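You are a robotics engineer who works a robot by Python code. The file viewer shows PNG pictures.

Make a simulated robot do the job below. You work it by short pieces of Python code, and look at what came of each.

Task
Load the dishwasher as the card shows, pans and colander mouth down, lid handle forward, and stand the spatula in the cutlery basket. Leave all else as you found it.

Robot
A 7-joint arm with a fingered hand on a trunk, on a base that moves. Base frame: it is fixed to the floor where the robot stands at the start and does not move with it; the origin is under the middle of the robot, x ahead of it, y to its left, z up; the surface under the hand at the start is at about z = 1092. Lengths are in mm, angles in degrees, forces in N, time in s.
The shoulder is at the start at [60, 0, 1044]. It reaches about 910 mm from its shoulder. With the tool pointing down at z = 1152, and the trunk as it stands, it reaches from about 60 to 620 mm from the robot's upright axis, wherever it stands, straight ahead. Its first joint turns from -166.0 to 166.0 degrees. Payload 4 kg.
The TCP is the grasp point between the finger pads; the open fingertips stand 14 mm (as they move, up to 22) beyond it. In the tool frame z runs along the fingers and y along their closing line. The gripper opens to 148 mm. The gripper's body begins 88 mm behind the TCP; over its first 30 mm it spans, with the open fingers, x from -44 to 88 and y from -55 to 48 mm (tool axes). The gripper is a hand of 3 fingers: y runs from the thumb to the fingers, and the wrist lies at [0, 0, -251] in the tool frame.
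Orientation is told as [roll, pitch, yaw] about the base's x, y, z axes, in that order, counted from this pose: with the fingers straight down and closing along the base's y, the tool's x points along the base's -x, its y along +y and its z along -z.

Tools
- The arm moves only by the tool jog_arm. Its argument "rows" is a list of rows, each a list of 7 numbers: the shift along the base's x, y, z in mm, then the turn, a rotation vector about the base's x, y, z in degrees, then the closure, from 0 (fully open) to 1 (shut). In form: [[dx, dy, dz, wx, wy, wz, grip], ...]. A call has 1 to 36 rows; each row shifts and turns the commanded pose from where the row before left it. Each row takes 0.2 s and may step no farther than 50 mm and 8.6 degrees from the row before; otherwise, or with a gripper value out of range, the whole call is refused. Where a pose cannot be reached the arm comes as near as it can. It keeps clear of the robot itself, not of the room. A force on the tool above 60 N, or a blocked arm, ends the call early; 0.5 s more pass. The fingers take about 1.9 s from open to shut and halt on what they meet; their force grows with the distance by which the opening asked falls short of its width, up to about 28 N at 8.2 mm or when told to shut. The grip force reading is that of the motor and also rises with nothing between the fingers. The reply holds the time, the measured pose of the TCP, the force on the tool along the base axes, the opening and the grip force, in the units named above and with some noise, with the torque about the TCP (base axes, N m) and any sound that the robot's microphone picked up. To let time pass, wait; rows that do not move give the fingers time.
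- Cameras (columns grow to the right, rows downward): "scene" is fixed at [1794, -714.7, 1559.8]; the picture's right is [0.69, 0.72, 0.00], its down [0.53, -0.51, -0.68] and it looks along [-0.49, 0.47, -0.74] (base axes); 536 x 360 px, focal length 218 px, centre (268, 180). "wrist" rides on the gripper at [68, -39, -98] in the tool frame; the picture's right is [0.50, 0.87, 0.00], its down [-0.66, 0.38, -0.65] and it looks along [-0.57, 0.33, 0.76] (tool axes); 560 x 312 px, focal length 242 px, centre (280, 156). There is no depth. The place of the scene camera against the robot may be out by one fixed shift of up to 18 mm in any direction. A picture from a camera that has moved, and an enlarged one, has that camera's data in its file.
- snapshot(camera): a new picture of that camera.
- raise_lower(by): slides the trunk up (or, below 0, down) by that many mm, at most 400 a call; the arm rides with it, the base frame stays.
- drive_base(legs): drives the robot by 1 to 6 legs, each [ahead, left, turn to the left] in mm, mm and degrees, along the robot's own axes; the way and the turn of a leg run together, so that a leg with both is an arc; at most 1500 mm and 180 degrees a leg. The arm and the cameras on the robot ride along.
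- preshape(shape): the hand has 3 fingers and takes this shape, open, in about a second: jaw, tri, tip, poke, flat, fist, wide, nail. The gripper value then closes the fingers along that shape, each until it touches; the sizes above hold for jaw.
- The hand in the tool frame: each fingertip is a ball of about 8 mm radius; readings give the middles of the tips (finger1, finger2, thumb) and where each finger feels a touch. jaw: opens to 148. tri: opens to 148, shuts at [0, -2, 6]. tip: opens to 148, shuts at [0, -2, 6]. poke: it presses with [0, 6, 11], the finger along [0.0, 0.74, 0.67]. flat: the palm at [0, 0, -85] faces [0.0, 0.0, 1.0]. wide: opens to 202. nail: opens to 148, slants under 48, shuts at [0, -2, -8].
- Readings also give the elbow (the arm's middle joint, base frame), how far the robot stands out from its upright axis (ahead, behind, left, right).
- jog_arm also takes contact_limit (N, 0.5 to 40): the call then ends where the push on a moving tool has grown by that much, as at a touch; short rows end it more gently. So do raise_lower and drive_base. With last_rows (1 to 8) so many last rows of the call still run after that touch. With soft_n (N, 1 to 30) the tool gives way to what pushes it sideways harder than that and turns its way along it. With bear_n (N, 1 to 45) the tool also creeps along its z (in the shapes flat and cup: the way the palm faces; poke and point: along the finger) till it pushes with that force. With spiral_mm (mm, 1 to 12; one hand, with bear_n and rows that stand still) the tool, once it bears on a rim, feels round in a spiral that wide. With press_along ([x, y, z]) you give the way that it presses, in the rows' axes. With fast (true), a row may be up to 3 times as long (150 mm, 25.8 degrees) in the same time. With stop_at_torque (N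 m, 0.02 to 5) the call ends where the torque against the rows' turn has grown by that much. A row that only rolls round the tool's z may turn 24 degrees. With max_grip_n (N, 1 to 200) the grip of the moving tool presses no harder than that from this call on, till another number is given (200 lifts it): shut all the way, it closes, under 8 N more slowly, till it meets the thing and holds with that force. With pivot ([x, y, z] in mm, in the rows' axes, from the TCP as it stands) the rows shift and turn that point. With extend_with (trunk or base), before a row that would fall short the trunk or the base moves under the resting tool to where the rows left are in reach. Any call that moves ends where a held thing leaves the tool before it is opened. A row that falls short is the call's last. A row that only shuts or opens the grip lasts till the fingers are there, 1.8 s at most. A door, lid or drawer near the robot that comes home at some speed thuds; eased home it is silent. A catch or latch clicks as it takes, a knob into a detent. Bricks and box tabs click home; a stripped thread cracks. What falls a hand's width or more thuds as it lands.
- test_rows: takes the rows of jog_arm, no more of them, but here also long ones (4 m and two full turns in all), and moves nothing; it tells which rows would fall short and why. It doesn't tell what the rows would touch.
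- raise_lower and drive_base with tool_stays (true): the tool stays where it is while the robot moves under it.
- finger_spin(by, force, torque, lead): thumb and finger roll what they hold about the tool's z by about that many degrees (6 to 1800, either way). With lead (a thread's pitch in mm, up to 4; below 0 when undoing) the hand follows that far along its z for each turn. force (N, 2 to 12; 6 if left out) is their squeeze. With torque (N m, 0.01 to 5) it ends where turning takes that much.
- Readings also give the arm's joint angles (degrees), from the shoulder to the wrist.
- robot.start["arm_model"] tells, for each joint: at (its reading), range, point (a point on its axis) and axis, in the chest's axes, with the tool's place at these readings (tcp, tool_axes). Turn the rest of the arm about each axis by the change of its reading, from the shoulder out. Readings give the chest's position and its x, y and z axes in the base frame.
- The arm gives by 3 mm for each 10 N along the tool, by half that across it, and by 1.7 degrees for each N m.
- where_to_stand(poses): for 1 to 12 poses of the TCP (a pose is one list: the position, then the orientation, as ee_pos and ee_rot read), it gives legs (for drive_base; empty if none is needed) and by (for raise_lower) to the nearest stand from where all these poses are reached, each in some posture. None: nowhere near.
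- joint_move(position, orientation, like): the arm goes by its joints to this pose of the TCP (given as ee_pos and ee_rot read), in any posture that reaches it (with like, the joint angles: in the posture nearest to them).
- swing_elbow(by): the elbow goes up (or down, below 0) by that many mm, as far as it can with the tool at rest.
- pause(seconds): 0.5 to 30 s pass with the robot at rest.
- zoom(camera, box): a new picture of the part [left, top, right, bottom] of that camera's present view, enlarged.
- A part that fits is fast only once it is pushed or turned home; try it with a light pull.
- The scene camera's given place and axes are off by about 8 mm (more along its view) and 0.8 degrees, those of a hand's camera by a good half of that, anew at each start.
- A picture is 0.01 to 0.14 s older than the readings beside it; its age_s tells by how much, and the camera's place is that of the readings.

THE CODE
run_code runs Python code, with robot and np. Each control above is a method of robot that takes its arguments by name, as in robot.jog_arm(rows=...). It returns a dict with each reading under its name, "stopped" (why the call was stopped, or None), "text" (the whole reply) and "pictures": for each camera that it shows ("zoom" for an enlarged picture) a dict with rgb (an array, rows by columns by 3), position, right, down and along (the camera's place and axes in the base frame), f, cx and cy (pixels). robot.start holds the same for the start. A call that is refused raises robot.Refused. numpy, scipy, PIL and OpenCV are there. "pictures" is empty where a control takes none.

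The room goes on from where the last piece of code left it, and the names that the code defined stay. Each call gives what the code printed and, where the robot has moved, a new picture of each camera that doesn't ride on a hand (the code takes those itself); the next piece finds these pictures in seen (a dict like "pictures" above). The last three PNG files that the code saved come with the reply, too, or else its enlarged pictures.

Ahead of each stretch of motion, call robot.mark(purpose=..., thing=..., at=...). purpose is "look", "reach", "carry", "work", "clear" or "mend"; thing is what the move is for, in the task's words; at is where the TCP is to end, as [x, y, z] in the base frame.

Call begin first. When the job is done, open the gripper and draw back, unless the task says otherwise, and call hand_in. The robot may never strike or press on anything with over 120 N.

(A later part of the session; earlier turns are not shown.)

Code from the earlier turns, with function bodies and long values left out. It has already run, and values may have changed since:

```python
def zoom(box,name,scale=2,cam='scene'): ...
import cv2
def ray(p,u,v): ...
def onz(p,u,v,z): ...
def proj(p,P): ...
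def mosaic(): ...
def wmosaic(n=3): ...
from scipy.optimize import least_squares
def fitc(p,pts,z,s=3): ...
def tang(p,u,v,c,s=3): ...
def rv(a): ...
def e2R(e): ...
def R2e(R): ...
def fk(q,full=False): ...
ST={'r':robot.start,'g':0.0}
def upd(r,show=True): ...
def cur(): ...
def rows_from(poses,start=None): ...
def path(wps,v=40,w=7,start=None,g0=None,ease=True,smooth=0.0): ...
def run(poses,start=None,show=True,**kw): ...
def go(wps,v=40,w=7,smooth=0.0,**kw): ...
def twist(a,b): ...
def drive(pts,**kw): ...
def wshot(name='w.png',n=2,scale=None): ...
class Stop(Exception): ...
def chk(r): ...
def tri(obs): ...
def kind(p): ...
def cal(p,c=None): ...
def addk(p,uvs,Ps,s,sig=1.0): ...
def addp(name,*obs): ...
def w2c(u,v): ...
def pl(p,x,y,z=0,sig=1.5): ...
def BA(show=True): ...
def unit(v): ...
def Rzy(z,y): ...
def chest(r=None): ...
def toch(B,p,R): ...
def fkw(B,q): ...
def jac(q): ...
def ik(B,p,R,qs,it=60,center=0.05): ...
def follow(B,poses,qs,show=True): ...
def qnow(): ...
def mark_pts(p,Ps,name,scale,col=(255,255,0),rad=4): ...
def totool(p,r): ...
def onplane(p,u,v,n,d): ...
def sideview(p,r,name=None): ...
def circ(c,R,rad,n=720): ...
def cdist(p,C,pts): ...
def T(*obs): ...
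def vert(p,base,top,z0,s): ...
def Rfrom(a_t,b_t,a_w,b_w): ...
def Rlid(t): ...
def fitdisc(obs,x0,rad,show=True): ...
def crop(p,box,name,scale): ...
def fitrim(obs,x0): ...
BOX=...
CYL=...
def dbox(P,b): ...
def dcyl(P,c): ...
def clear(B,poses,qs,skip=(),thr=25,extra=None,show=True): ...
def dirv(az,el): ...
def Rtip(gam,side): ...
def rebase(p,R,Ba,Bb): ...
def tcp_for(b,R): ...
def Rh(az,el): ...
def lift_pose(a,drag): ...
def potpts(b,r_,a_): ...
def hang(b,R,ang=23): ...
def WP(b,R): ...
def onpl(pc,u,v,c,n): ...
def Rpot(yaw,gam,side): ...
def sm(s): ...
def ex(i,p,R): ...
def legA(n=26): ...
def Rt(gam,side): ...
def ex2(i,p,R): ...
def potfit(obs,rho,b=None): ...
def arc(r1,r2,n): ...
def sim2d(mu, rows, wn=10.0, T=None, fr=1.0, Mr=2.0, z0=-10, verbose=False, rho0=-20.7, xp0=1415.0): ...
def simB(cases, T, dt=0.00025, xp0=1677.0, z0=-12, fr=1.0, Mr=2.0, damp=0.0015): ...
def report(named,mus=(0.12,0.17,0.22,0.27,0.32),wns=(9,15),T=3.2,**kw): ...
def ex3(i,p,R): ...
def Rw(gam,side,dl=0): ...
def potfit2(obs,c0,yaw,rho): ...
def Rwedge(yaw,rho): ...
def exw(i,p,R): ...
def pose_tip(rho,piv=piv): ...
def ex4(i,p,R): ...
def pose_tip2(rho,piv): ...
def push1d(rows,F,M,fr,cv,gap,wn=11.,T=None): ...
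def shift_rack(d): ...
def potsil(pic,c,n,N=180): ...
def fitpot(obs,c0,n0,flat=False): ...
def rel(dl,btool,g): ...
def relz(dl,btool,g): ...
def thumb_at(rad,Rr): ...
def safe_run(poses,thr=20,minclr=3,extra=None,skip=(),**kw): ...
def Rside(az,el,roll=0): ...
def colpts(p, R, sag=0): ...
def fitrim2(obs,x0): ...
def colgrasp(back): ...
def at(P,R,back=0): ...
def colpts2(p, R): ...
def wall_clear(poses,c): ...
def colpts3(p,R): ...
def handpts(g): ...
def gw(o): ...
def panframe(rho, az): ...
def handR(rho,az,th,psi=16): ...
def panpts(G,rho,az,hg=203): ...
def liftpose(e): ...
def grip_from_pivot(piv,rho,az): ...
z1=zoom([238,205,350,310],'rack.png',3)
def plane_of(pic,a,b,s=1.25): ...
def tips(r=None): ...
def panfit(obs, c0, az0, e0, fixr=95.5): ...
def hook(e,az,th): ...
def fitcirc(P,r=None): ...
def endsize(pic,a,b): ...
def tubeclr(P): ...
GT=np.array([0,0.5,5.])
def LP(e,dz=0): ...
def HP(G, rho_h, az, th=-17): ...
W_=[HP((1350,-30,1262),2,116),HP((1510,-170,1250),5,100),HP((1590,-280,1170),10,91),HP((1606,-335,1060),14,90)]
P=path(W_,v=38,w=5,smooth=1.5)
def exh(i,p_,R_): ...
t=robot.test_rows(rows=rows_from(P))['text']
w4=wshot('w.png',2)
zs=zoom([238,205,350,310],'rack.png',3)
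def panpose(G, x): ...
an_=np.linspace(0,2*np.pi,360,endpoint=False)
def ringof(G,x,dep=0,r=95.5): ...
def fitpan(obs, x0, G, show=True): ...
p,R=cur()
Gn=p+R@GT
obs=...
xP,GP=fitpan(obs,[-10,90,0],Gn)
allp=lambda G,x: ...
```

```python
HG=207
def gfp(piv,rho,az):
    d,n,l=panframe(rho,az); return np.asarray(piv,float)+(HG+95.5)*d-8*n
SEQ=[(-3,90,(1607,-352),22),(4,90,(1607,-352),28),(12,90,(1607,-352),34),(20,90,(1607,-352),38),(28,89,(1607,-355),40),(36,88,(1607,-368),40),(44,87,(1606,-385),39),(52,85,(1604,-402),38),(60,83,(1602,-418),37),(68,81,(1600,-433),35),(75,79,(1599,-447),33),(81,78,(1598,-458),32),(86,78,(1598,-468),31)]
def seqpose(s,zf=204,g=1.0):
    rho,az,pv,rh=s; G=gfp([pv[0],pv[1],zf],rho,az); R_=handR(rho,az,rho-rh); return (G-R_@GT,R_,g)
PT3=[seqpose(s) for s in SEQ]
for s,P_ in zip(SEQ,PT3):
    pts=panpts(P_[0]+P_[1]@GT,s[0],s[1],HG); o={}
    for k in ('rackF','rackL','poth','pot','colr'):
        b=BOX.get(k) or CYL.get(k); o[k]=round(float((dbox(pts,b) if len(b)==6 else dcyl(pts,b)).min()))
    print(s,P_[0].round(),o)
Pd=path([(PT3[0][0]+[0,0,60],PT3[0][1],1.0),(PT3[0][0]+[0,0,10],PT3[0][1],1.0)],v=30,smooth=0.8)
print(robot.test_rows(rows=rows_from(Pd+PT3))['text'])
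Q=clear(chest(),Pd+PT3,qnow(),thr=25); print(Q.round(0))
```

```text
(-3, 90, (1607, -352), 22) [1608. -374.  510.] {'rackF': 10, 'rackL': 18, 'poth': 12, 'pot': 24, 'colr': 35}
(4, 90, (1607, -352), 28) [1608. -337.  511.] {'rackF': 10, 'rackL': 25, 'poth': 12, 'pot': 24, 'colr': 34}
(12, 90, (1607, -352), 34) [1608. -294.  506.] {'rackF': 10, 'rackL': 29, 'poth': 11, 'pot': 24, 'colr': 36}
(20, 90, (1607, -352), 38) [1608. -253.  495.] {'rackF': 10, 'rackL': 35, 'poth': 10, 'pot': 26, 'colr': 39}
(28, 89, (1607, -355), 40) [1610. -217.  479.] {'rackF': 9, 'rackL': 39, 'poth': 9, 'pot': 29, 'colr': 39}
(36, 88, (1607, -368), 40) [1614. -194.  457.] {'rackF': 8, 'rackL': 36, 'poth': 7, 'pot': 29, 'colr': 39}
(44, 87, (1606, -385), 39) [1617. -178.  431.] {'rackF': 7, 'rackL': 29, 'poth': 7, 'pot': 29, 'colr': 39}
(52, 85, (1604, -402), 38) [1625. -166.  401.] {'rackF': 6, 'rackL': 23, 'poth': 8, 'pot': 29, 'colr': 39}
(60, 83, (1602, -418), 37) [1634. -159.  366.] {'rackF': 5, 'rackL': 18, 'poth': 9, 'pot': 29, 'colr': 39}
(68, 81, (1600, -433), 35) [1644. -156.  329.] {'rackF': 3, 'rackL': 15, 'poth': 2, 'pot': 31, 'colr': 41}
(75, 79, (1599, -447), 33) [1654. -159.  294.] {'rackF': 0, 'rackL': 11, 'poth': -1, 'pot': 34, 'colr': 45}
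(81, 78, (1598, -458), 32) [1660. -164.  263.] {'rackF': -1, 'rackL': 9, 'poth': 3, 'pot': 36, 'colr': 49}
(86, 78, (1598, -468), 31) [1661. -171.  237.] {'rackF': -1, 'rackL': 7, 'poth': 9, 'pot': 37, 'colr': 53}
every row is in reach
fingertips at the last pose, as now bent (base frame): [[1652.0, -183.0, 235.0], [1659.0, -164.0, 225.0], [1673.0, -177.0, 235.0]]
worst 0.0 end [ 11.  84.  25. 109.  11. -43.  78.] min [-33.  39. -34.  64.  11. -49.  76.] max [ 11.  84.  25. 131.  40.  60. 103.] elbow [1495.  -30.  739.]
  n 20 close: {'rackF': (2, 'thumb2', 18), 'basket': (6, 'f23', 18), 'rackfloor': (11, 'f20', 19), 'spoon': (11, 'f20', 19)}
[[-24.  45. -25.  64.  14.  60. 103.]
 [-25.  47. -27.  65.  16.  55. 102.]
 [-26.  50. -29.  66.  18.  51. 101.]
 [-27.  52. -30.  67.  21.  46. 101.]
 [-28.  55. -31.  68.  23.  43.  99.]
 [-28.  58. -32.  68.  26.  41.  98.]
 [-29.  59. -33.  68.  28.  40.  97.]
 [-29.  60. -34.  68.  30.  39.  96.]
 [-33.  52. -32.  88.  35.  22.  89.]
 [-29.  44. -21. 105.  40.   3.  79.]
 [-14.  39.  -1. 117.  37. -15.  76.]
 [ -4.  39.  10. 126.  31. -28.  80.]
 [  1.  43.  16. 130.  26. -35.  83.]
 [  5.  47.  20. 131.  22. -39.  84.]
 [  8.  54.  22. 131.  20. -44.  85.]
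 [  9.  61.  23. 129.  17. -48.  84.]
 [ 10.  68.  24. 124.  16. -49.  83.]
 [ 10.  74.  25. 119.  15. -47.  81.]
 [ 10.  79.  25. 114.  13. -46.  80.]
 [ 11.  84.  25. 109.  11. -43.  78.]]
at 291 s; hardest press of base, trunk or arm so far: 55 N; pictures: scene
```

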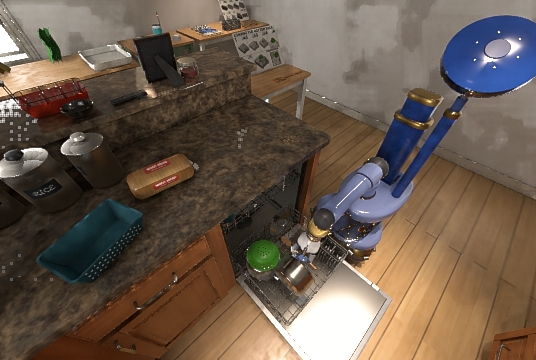

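```python
robot.mark(purpose='carry',thing='saucepan',at=[1608,-374,510])
chk(run(Pd))
p,R=cur()
r=run([(p-[0,0,4*i],R,1.0) for i in range(1,6)],contact_limit=3.5); tips()
w4=wshot('w.png',2); zs=zoom([238,205,350,310],'rack.png',3)
```

```text
t 292.8 stop None pos [1609.2, -375.2, 518.4] rot [1.2, 21.9, 74.5] F [-0.4, -0.4, -6.8] M [0.27, -0.08, 0.02] open 12.4 gf 28.3
   q [-23.1, 57.4, -22.3, 67.2, 14.2, 38.2, 105.3] base [1576.3, 359.4, -94.8] chest z 734.1 out [783.0, 338.0, 340.0, 314.0]
   extra {'touch': [[9.0, 5.1, 5.2], [-6.2, 5.5, 5.5], [0.5, -6.8, 5.2]], "joints allow a turn about the tool's z of": [80.0, -320.0], 'hardest press of base, trunk or arm so far': '55 N', 'stops so far': '3, the hardest at 63 N'}
t 294.5 stop stopped in row 5: the force on the tool changed by as much as was asked; the commanded pose now lies on the row's line, as far along as the tool got pos [1609.1, -375.6, 503.8] rot [0.9, 22.3, 74.3] F [-0.2, 0.2, -6.1] M [0.31, -0.02, 0.03] open 12.5 gf 28.0
   q [-23.1, 58.4, -22.1, 68.2, 14.6, 35.8, 105.2] base [1576.3, 359.4, -94.8] chest z 734.0 out [782.0, 338.0, 340.0, 314.0]
   extra {'touch': [[10.0, 4.8, 4.4], [-6.9, 4.8, 5.7], [0.0, -6.8, 4.8]], "joints allow a turn about the tool's z of": [90.0, -320.0], 'hardest press of base, trunk or arm so far': '55 N', 'stops so far': '3, the hardest at 63 N', 'stopped in row 5': "the force on the tool changed by as much as was asked; the commanded pose now lies on the row's line, as far along as the tool got"}
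tips [[11.9, 8.1, 6.6], [-10.1, 6.9, 3.3], [0.5, -11.6, 4.6]]
  n [-0.43 -0.75 -0.5 ] d 4.4
  n [ 0.71 -0.46  0.53] d 4.5
  n [-0.1   0.99  0.04] d 4.8
at 295 s; hardest press of base, trunk or arm so far: 55 N; pictures: scene, w.png, rack.png
```

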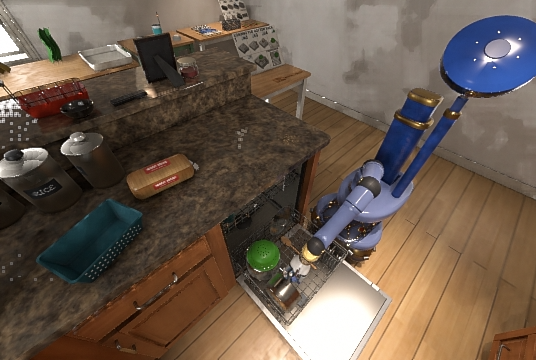

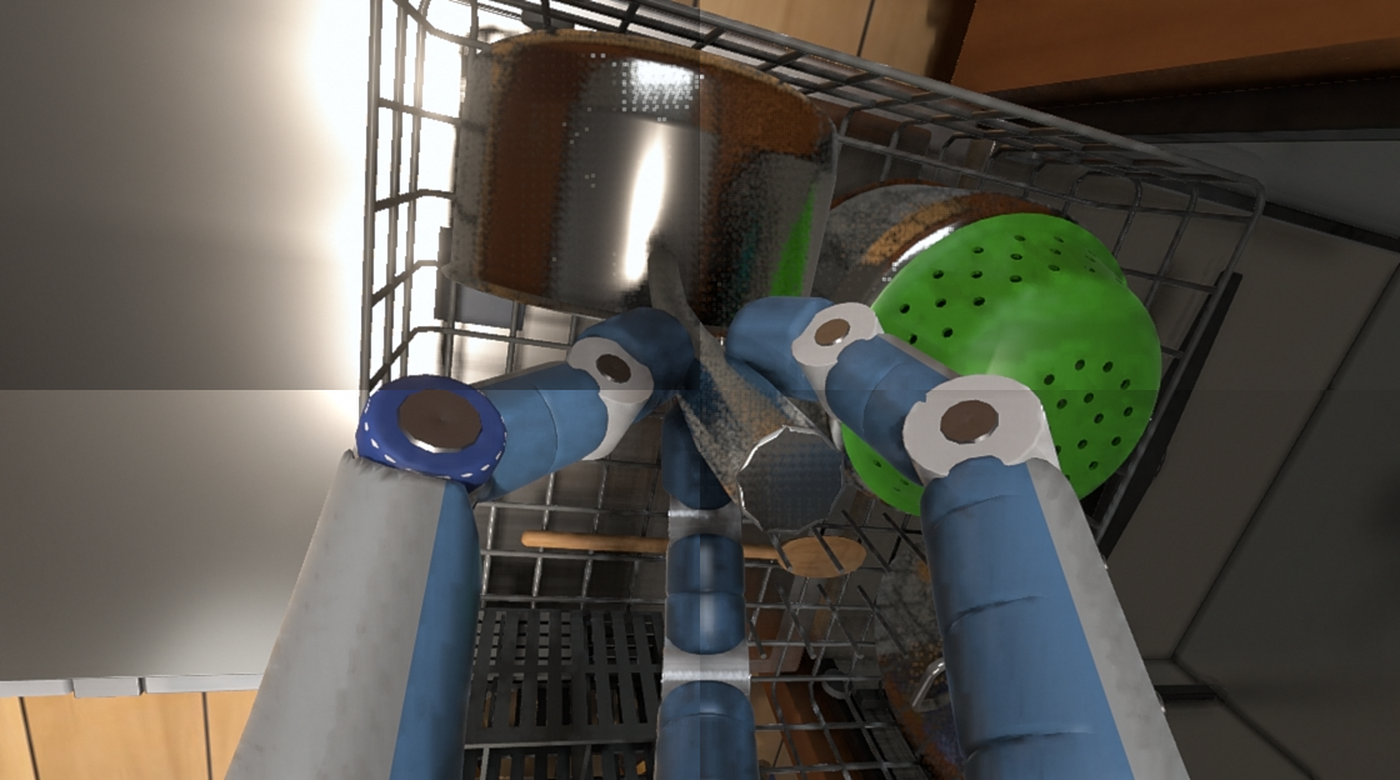

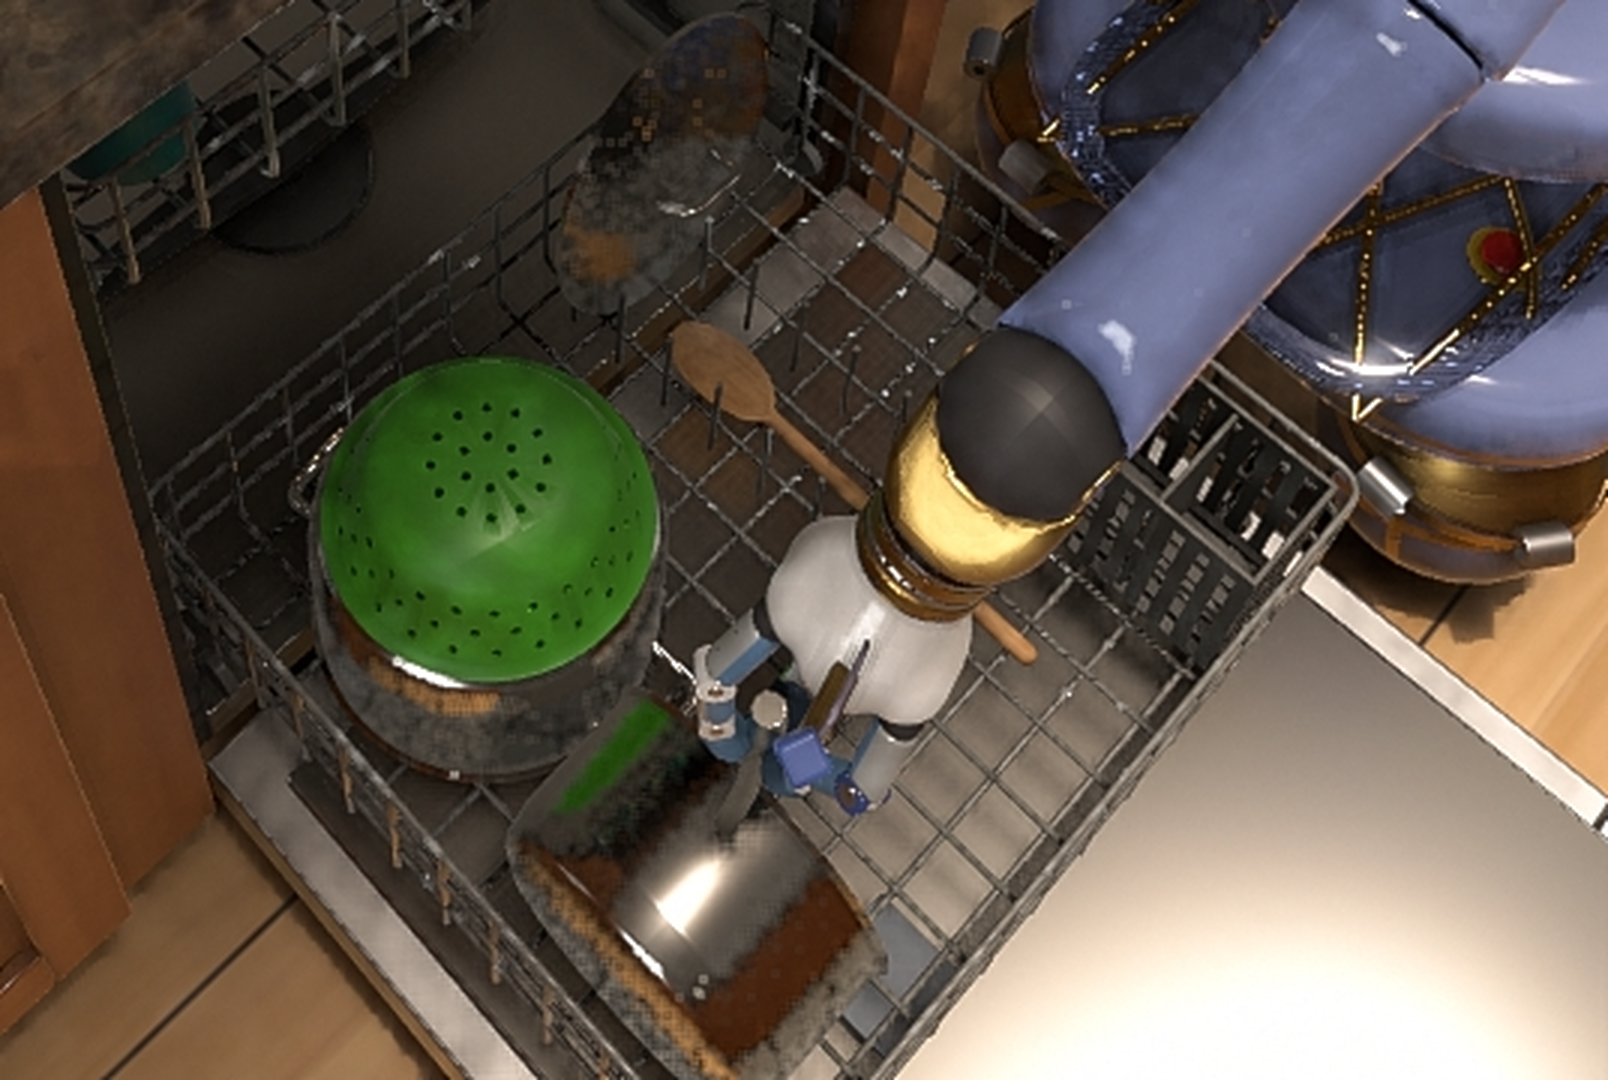

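```python
p,R=cur(); Gn=p+R@GT
obs=[(w4,[(441,268),(500,297),(560,312)],1.25,'rim'),(w4,[(453,200),(460,100),(480,50),(560,29),(660,40),(760,72),(820,105),(836,140),(828,210),(812,280)],1.25,'sil'),(w4,[(790,480)],1.25,'end'),
     (zs,[(640,688),(790,822),(850,893),(878,935),(886,962)],3,'rim'),(zs,[(600,725),(545,790),(509,840),(525,900),(580,975),(650,1050),(800,1055),(850,1000)],3,'sil')]
xP,GP=fitpan(obs,[-4,90,0],Gn)
c,d,n,l=panpose(GP,xP); print('lowest',ringof(GP,xP)[:,2].min().round(1),ringof(GP,xP,95,90.5)[:,2].min().round(1),'xrange',ringof(GP,xP)[:,0].min().round(),ringof(GP,xP)[:,0].max().round(), Gn.round(1))
```

```text
rho,az,side [-4.5 90.4  2.1] dG [-3.1  1.6 -2.3] centre [1597.3 -351.8  295.2] far rim [1593.7 -344.3  200.1] rms 1.19
lowest 200.0 197.6 xrange 1502.0 1693.0 [1608.  -377.3  499.2]
at 295 s; hardest press of base, trunk or arm so far: 55 N; pictures: none, as the robot has not moved
```

```python
HG=203
K=np.array([(-4.5,90,1608,-346,22),(4,90,1608,-346,29),(12,90,1608,-346,35),(20,89,1607,-346,39),(28,88,1607,-349,41),(36,86,1606,-362,41),(44,85,1605,-381,40),(52,84,1604,-402,38),(60,83,1602,-418,37),(68,81,1600,-433,35),(75,79,1599,-447,33),(81,78,1598,-458,32),(86,78,1598,-468,31)],float)
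def seq_at(rho): v=[np.interp(rho,K[:,0],K[:,i]) for i in range(5)]; return (v[0],v[1],(v[2],v[3]),v[4])
rhos=[-3,0,4,9,14,19,24,29,34,38,41.5,44]
P=[seqpose(seq_at(x),zf=199.3) for x in rhos]
print(np.array([p_[0] for p_ in P]).round(1)[:4],cur()[0])
robot.mark(purpose='carry',thing='saucepan',at=[1660,-171,235])
r=safe_run(P,thr=20); tips()
w4=wshot('w.png',2); zs=zoom([238,215,350,320],'rack.png',3)
```

```text
[[1609.1 -367.9  501.6]
 [1609.1 -352.1  502.3]
 [1609.1 -331.   502. ]
 [1609.  -304.7  499.6]] [1609.1 -375.6  503.8]
worst 0.0 end [  3.  49.  19. 131.  25. -43.  86.] min [-30.  40. -26.  72.  18. -43.  83.] max [  3.  57.  19. 131.  34.  33. 103.] elbow [1548.   22.  927.]
  n 12 close: {}
t 297.4 stop None pos [1623.5, -175.4, 424.8] rot [-13.8, 38.5, 64.8] F [0.7, 3.5, 1.5] M [-0.03, 0.04, 0.03] open 12.7 gf 27.8
   q [-22.1, 47.0, -6.2, 131.2, 11.9, -37.5, 113.0] base [1576.3, 359.4, -94.8] chest z 733.1 out [553.0, 338.0, 339.0, 314.0]
   extra {'touch': [[3.8, 4.0, 2.6], [-9.8, 4.8, 6.6], [-0.8, -7.4, 4.6]], "joints allow a turn about the tool's z of": [170.0, -360.0], 'hardest press of base, trunk or arm so far': '55 N', 'stops so far': '3, the hardest at 63 N'}
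tips [[7.6, 5.9, 2.1], [-13.7, 8.2, 6.9], [0.5, -11.6, 4.6]]
  n [-0.89 -0.44  0.12] d 4.3
  n [ 0.75 -0.66 -0.06] d 5.2
  n [-0.3   0.96  0.  ] d 4.4
at 297 s; hardest press of base, trunk or arm so far: 55 N; pictures: scene, w.png, rack.png
```

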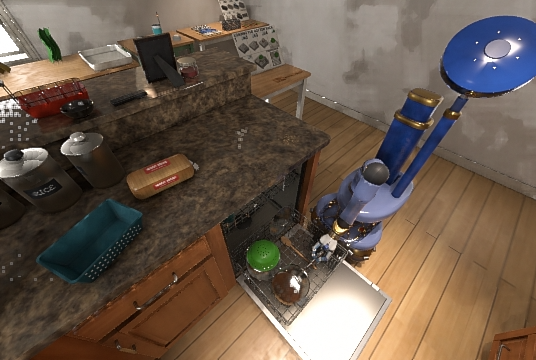

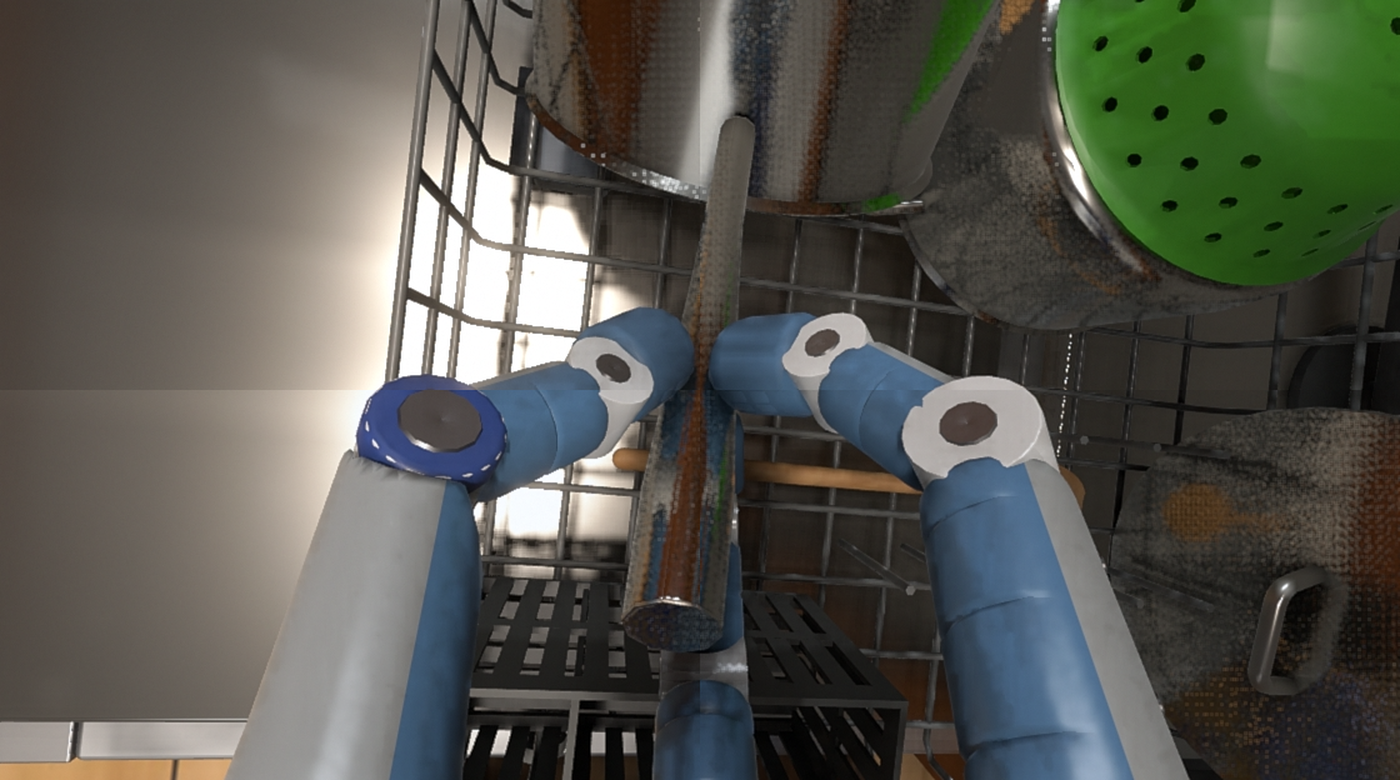

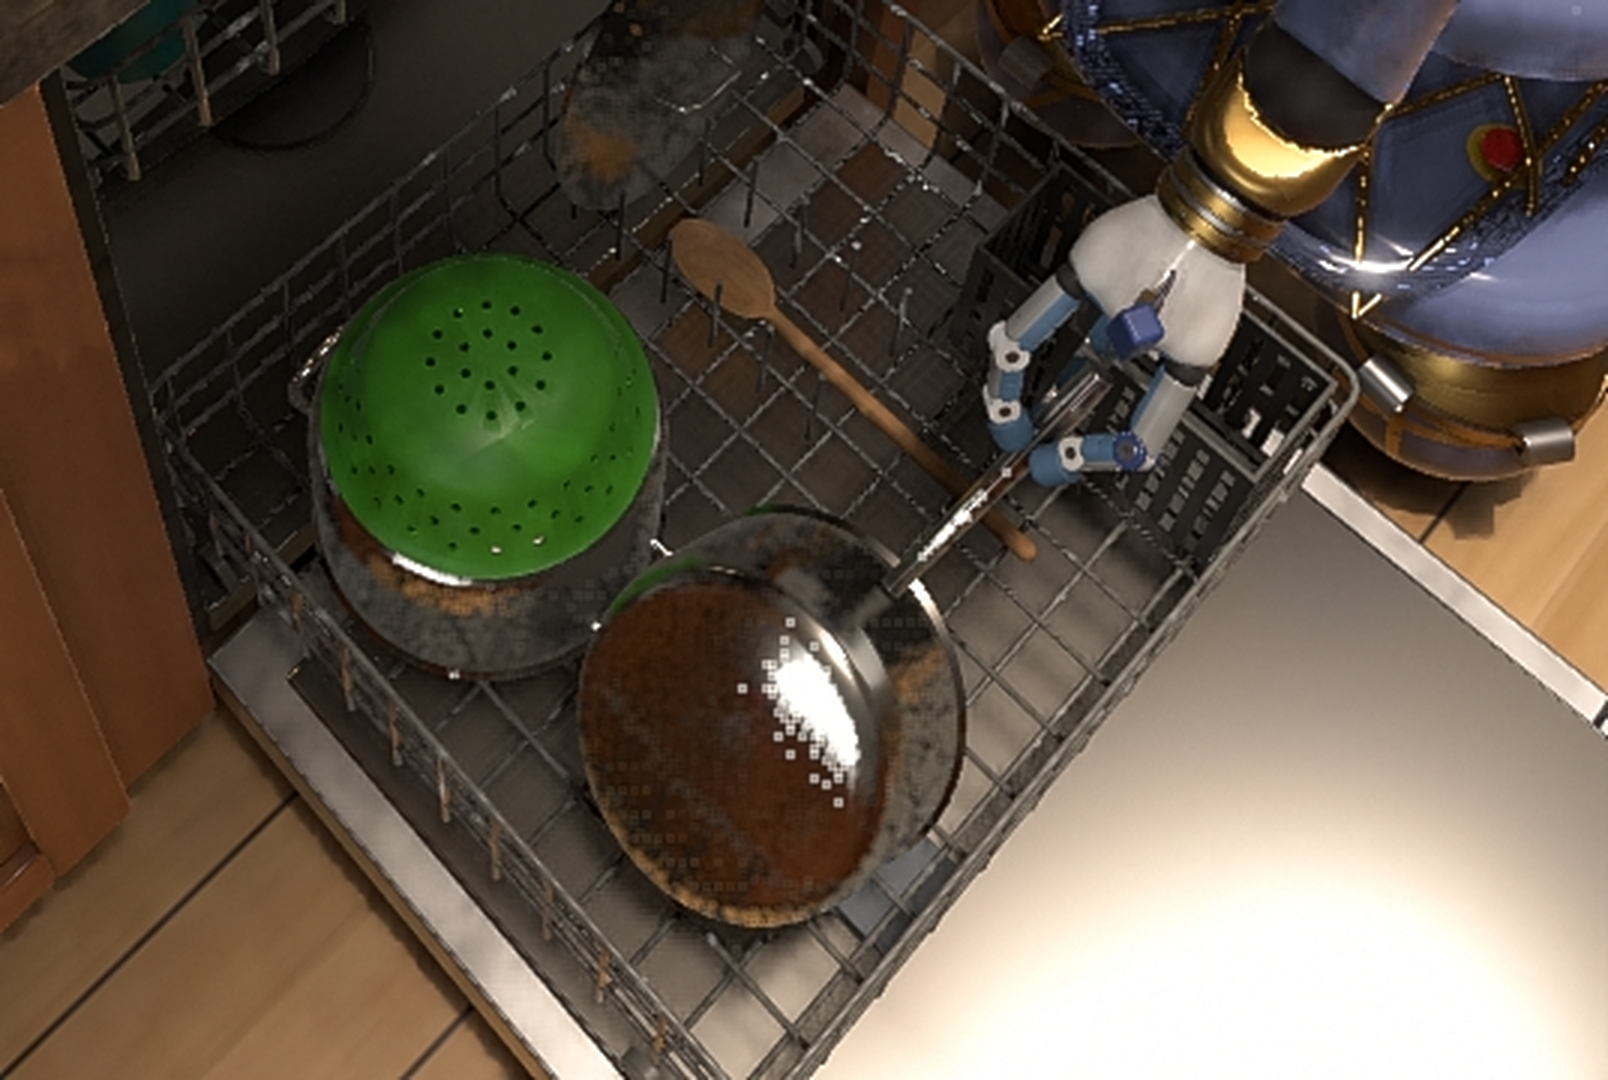

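```python
p,R=cur(); Gn=p+R@GT
obs=[(w4,[(526,98),(560,140),(620,177),(690,199),(800,217),(870,211),(925,190),(933,165)],1.25,'rim'),(w4,[(674,625)],1.25,'end'),
     (zs,[(760,506),(800,505),(850,526),(900,563),(940,617),(962,680),(966,740),(950,800),(930,830)],3,'rim'),(zs,[(700,535),(640,577),(598,630),(579,700),(585,780),(615,860),(680,912),(760,928),(820,912),(880,868)],3,'sil')]
xP,GP=fitpan(obs,[44,85,0],Gn)
print('lowest',ringof(GP,xP)[:,2].min().round(1),'xrange',ringof(GP,xP)[:,0].min().round(),ringof(GP,xP)[:,0].max().round(), Gn.round(1))
# rack top wire in both pictures
cw=cal(w4); cs=cal(zs)
print('front top wire (wrist)',[onz(cw,u/1.25,v/1.25,318).round() for u,v in [(433,0),(415,170),(393,370)]])
print('front top wire (scene)',[onz(cs,u/3,v/3,318).round() for u,v in [(1300,470),(1100,720),(850,1030)]])
print('left top wire (scene)',[onz(cs,u/3,v/3,318).round() for u,v in [(250,548),(430,765),(640,1012)]])
print('spoon end',T((w4,612,459,1.25),(zs,1034,556,3)))
print('pot handle (z1)',[onz(cal(z1),u/3,v/3,225).round() for u,v in [(645,765),(695,690),(600,732),(657,648)]])
mark_pts(zs,allp(GP,xP),'a.png',3)
```

```text
rho,az,side [43.4 85.6  5.6] dG [-0.3  3.5 -3.3] centre [1597.4 -307.1  265.3] far rim [1585.7 -371.9  196.2] rms 1.2
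lowest 195.6 xrange 1502.0 1693.0 [1622.8 -178.5  420.9]
front top wire (wrist) [array([1720., -305.,  318.]), array([1720., -243.,  318.]), array([1720., -170.,  318.])]
front top wire (scene) [array([1723.,  -33.,  318.]), array([1725., -224.,  318.]), array([1727., -426.,  318.])]
left top wire (scene) [array([1348., -490.,  318.]), array([1499., -493.,  318.]), array([1652., -494.,  318.])]
spoon end (array([1635.4, -129.7,  199.6]), [0.5, 0.5])
pot handle (z1) [array([1521., -351.,  225.]), array([1512., -299.,  225.]), array([1490., -356.,  225.]), array([1480., -298.,  225.])]
at 297 s; hardest press of base, trunk or arm so far: 55 N; pictures: a.png
```

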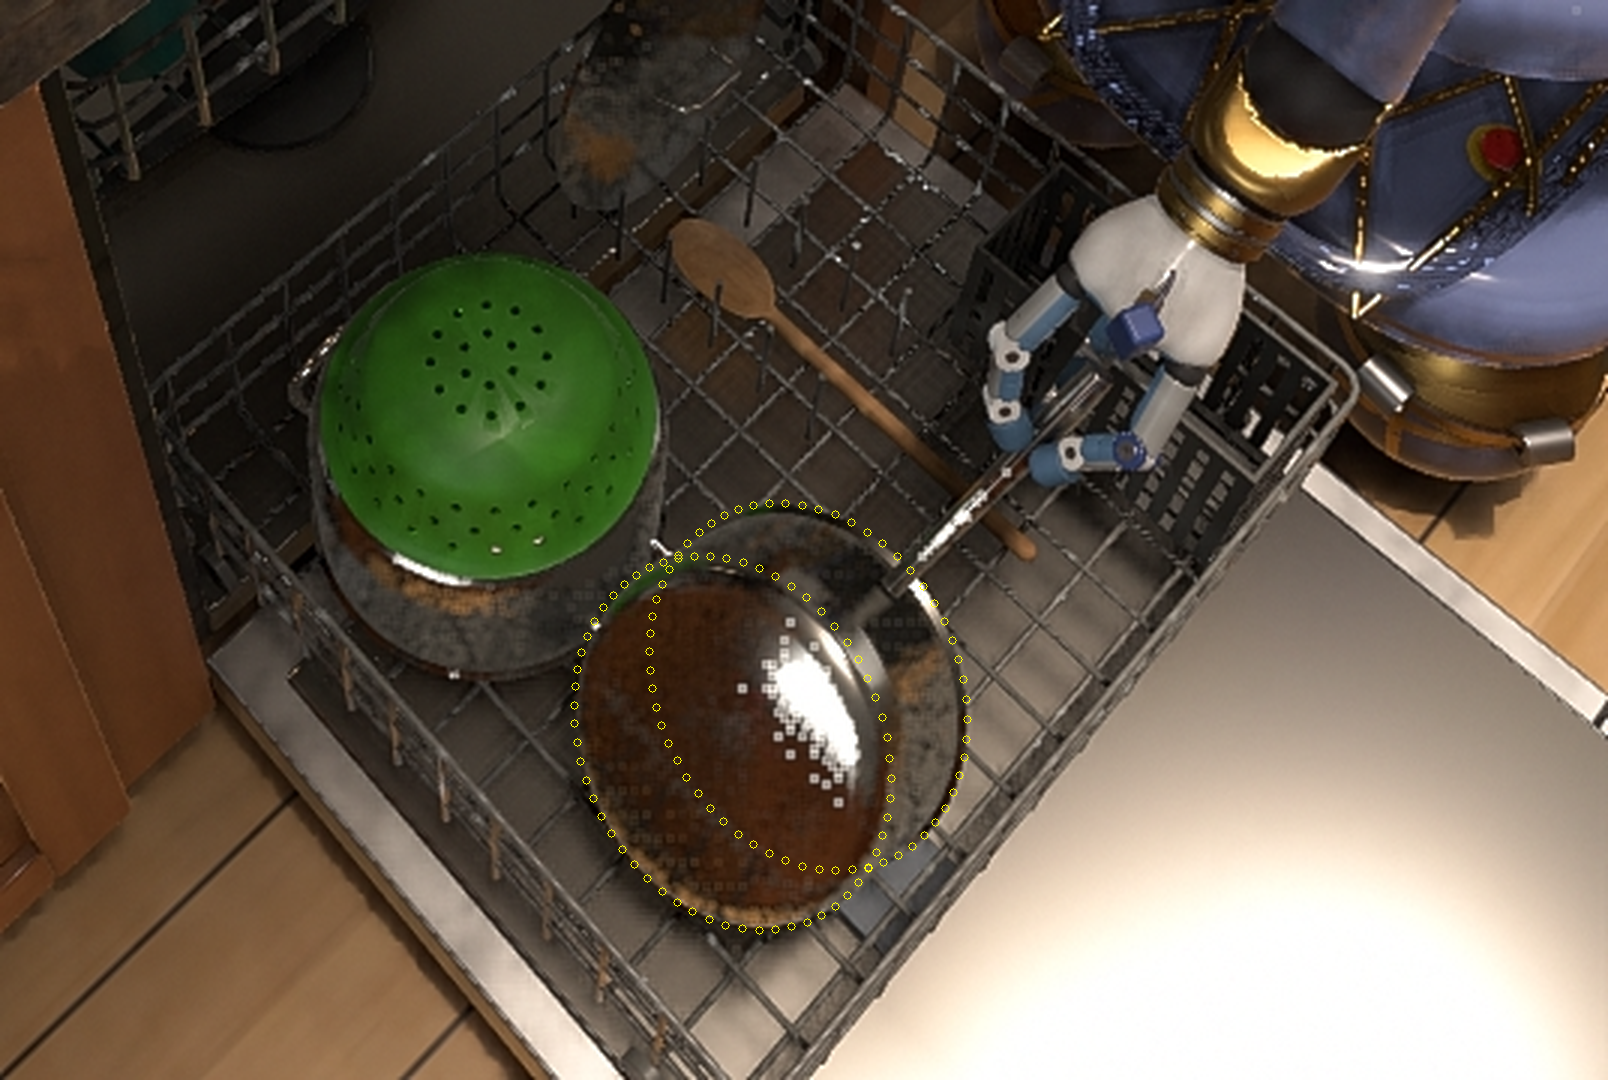

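```python
p,R=cur(); Gn=p+R@GT; c,d,n,l=panpose(GP,xP); Rbase=R.copy(); Gbase=Gn.copy()
P=[]
for dl,pu in zip([4,10,16,22,27,30,31],[0,0,1.5,4,7,9,10]):
    R_=rv(-dl*n)@R; P.append((Gn+pu*d-R_@GT,R_,1.0))
print('hand back',(-P[-1][1][:,2]).round(2),'d',d.round(2))
robot.mark(purpose='carry',thing='saucepan',at=[1660,-171,235])
r=safe_run(P,thr=20); tips()
w4=wshot('w.png',2); zs=zoom([238,215,350,320],'rack.png',3)
```

```text
hand back [-0.48  0.56  0.68] d [0.12 0.68 0.72]
worst 0.0 end [ 45.  61.  40. 127. -32. -21.  96.] min [-12.  47.   1. 127. -33. -39.  96.] max [ 45.  61.  40. 132.   6. -21. 110.] elbow [1354.   81.  869.]
  n 7 close: {'counter': (-59, 'upper', 5), 'post': (-34, 'upper', 6), 'tubtop': (-14, 'upper', 6)}
t 299.4 stop stopped in row 7: the held thing left the tool; the commanded pose is now the measured one pos [1621.5, -171.2, 430.3] rot [-36.9, 29.9, 71.3] F [0.9, -0.3, 0.4] M [-0.02, -0.04, 0.0] open 0.2 gf 20.7
   q [15.4, 50.2, 10.1, 127.3, -48.5, -38.3, 132.1] base [1576.3, 359.4, -94.8] chest z 732.7 out [542.0, 338.0, 339.0, 314.0]
   extra {"joints allow a turn about the tool's z of": [200.0, -360.0], 'hardest press of base, trunk or arm so far': '55 N', 'stops so far': '3, the hardest at 63 N', 'stopped in row 7': 'the held thing left the tool; the commanded pose is now the measured one'}
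tips [[-12.0, -6.2, -3.8], [-0.9, 6.9, 5.4], [0.1, -6.1, 7.8]]
at 300 s; hardest press of base, trunk or arm so far: 55 N; pictures: scene, w.png, rack.png
```

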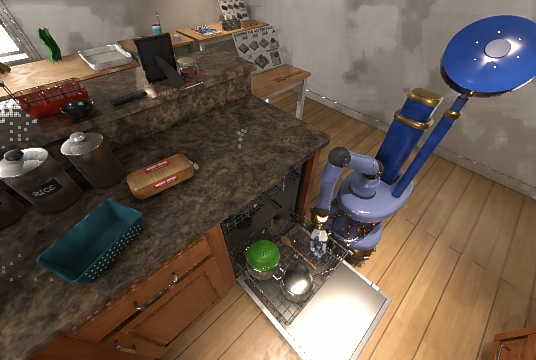

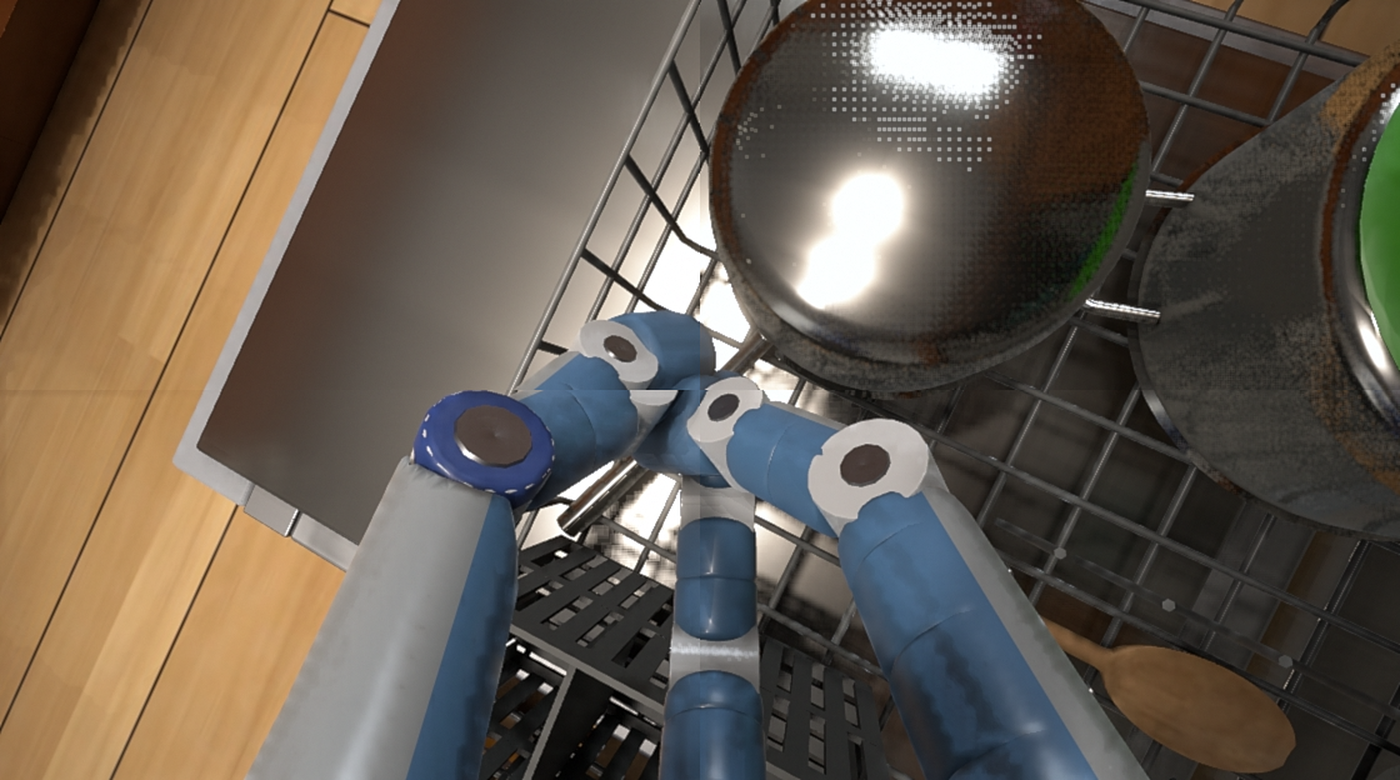

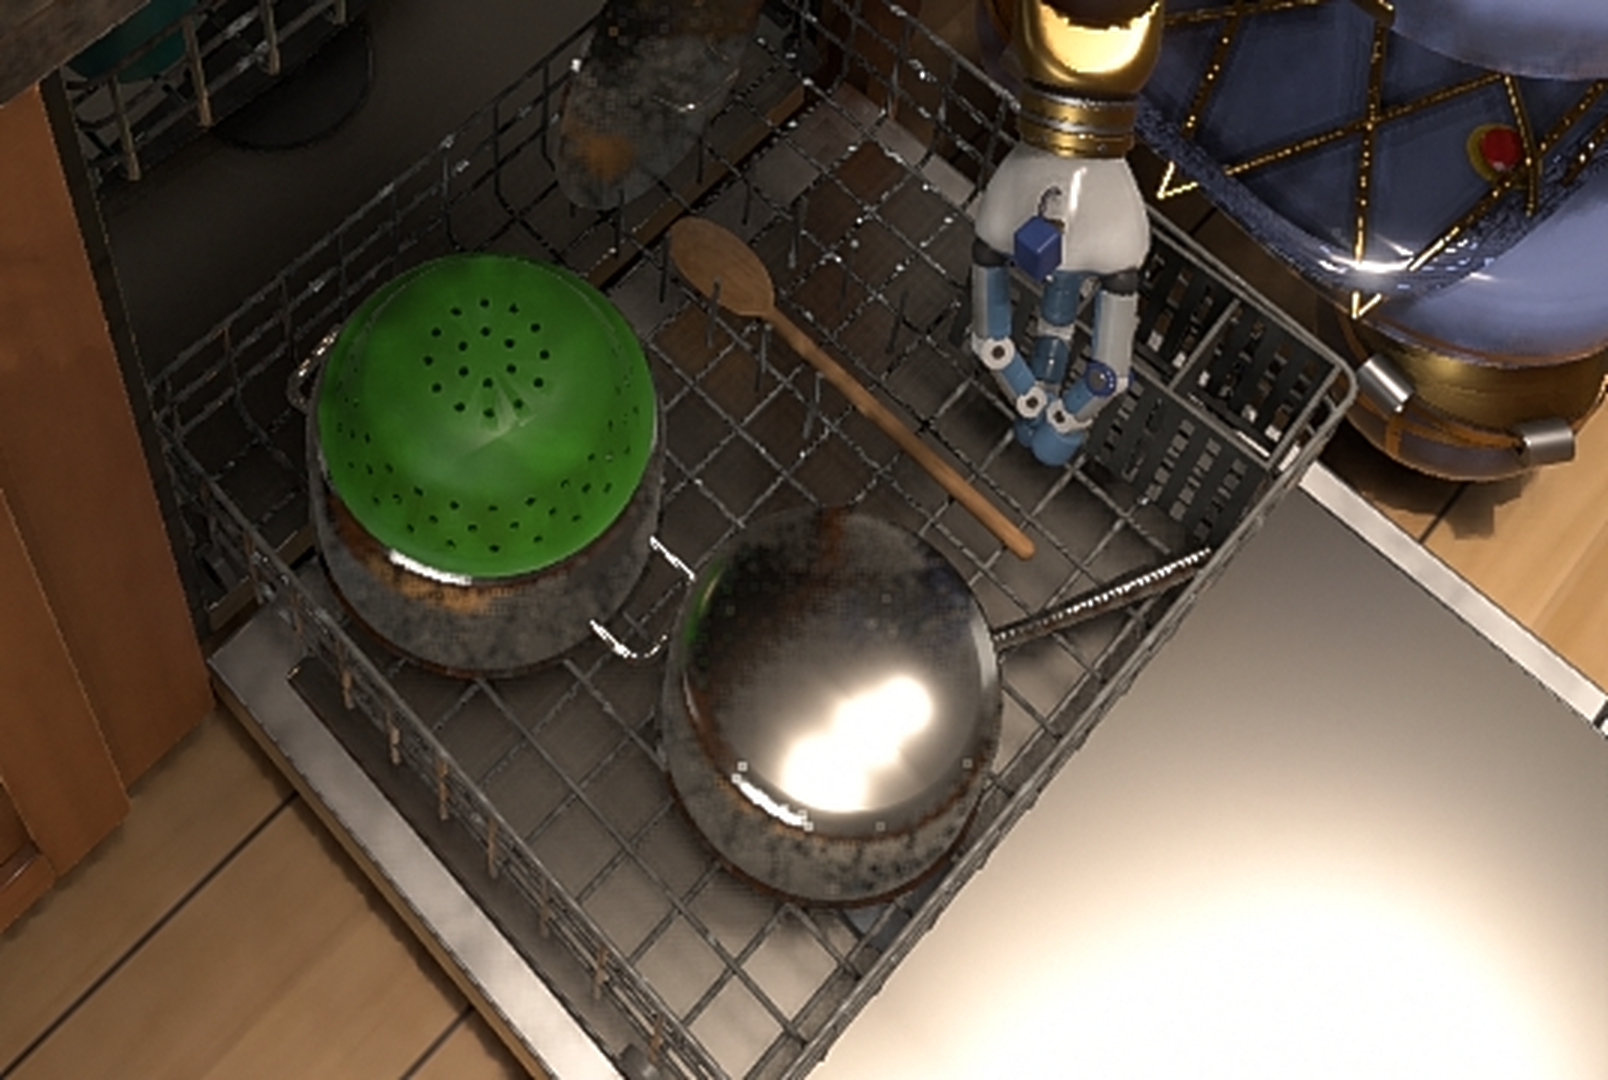

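```python
print(ST['r']['text'][-900:])
B=chest(); p,R,J=fkw(B,qnow()); print('elbow',ST['r']['elbow'])
clear(B,[(cur()[0],cur()[1],1.0)],qnow(),thr=80)
zs2=zoom([275,258,330,310],'zs.png',3)
zw=zoom([270,0,490,170],'zw.png',3,cam='wrist')
```

```text
time_s: 299.4
ee_pos: [1621.5, -171.2, 430.3]
ee_rot: [-36.9, 29.9, 71.3]
wrist_force: [0.9, -0.3, 0.4]
moment: [-0.02, -0.04, 0.0]
opening: 0.2
grip_force: 20.7
shape: wide
fingertips: [[-12.0, -6.2, -3.8], [-0.9, 6.9, 5.4], [0.1, -6.1, 7.8]]
joint angles: [15.4, 50.2, 10.1, 127.3, -48.5, -38.3, 132.1]
elbow: [1480.5, 34.9, 923.7]
joints allow a turn about the tool's z of: [200.0, -360.0]
trunk travel left (down, up): [-169.0, 421.0]
robot x, y, heading: [1576.3, 359.4, -94.8]
stands out: [542.0, 338.0, 339.0, 314.0]
chest position: [1576.9, 359.8, 732.7]
chest axes: [[-0.0829, -0.9966, -0.0001], [0.9966, -0.0829, 0.0001], [-0.0001, -0.0001, 1.0]]
hardest press of base, trunk or arm so far: 55 N
stops so far: 3, the hardest at 63 N
stopped in row 7: the held thing left the tool; the commanded pose is now the measured one
elbow [1480.5, 34.9, 923.7]
worst 0.0 end [ 21.  51.  17. 127. -46. -35. 127.] min [ 21.  51.  17. 127. -46. -35. 127.] max [ 21.  51.  17. 127. -46. -35. 127.] elbow [1456.   41.  917.]
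  n 1 close: {'counter': (26, 'upper', 0), 'post': (75, 'upper', 0), 'tubtop': (75, 'upper', 0)}
at 300 s; hardest press of base, trunk or arm so far: 55 N; pictures: zs.png, zw.png
```

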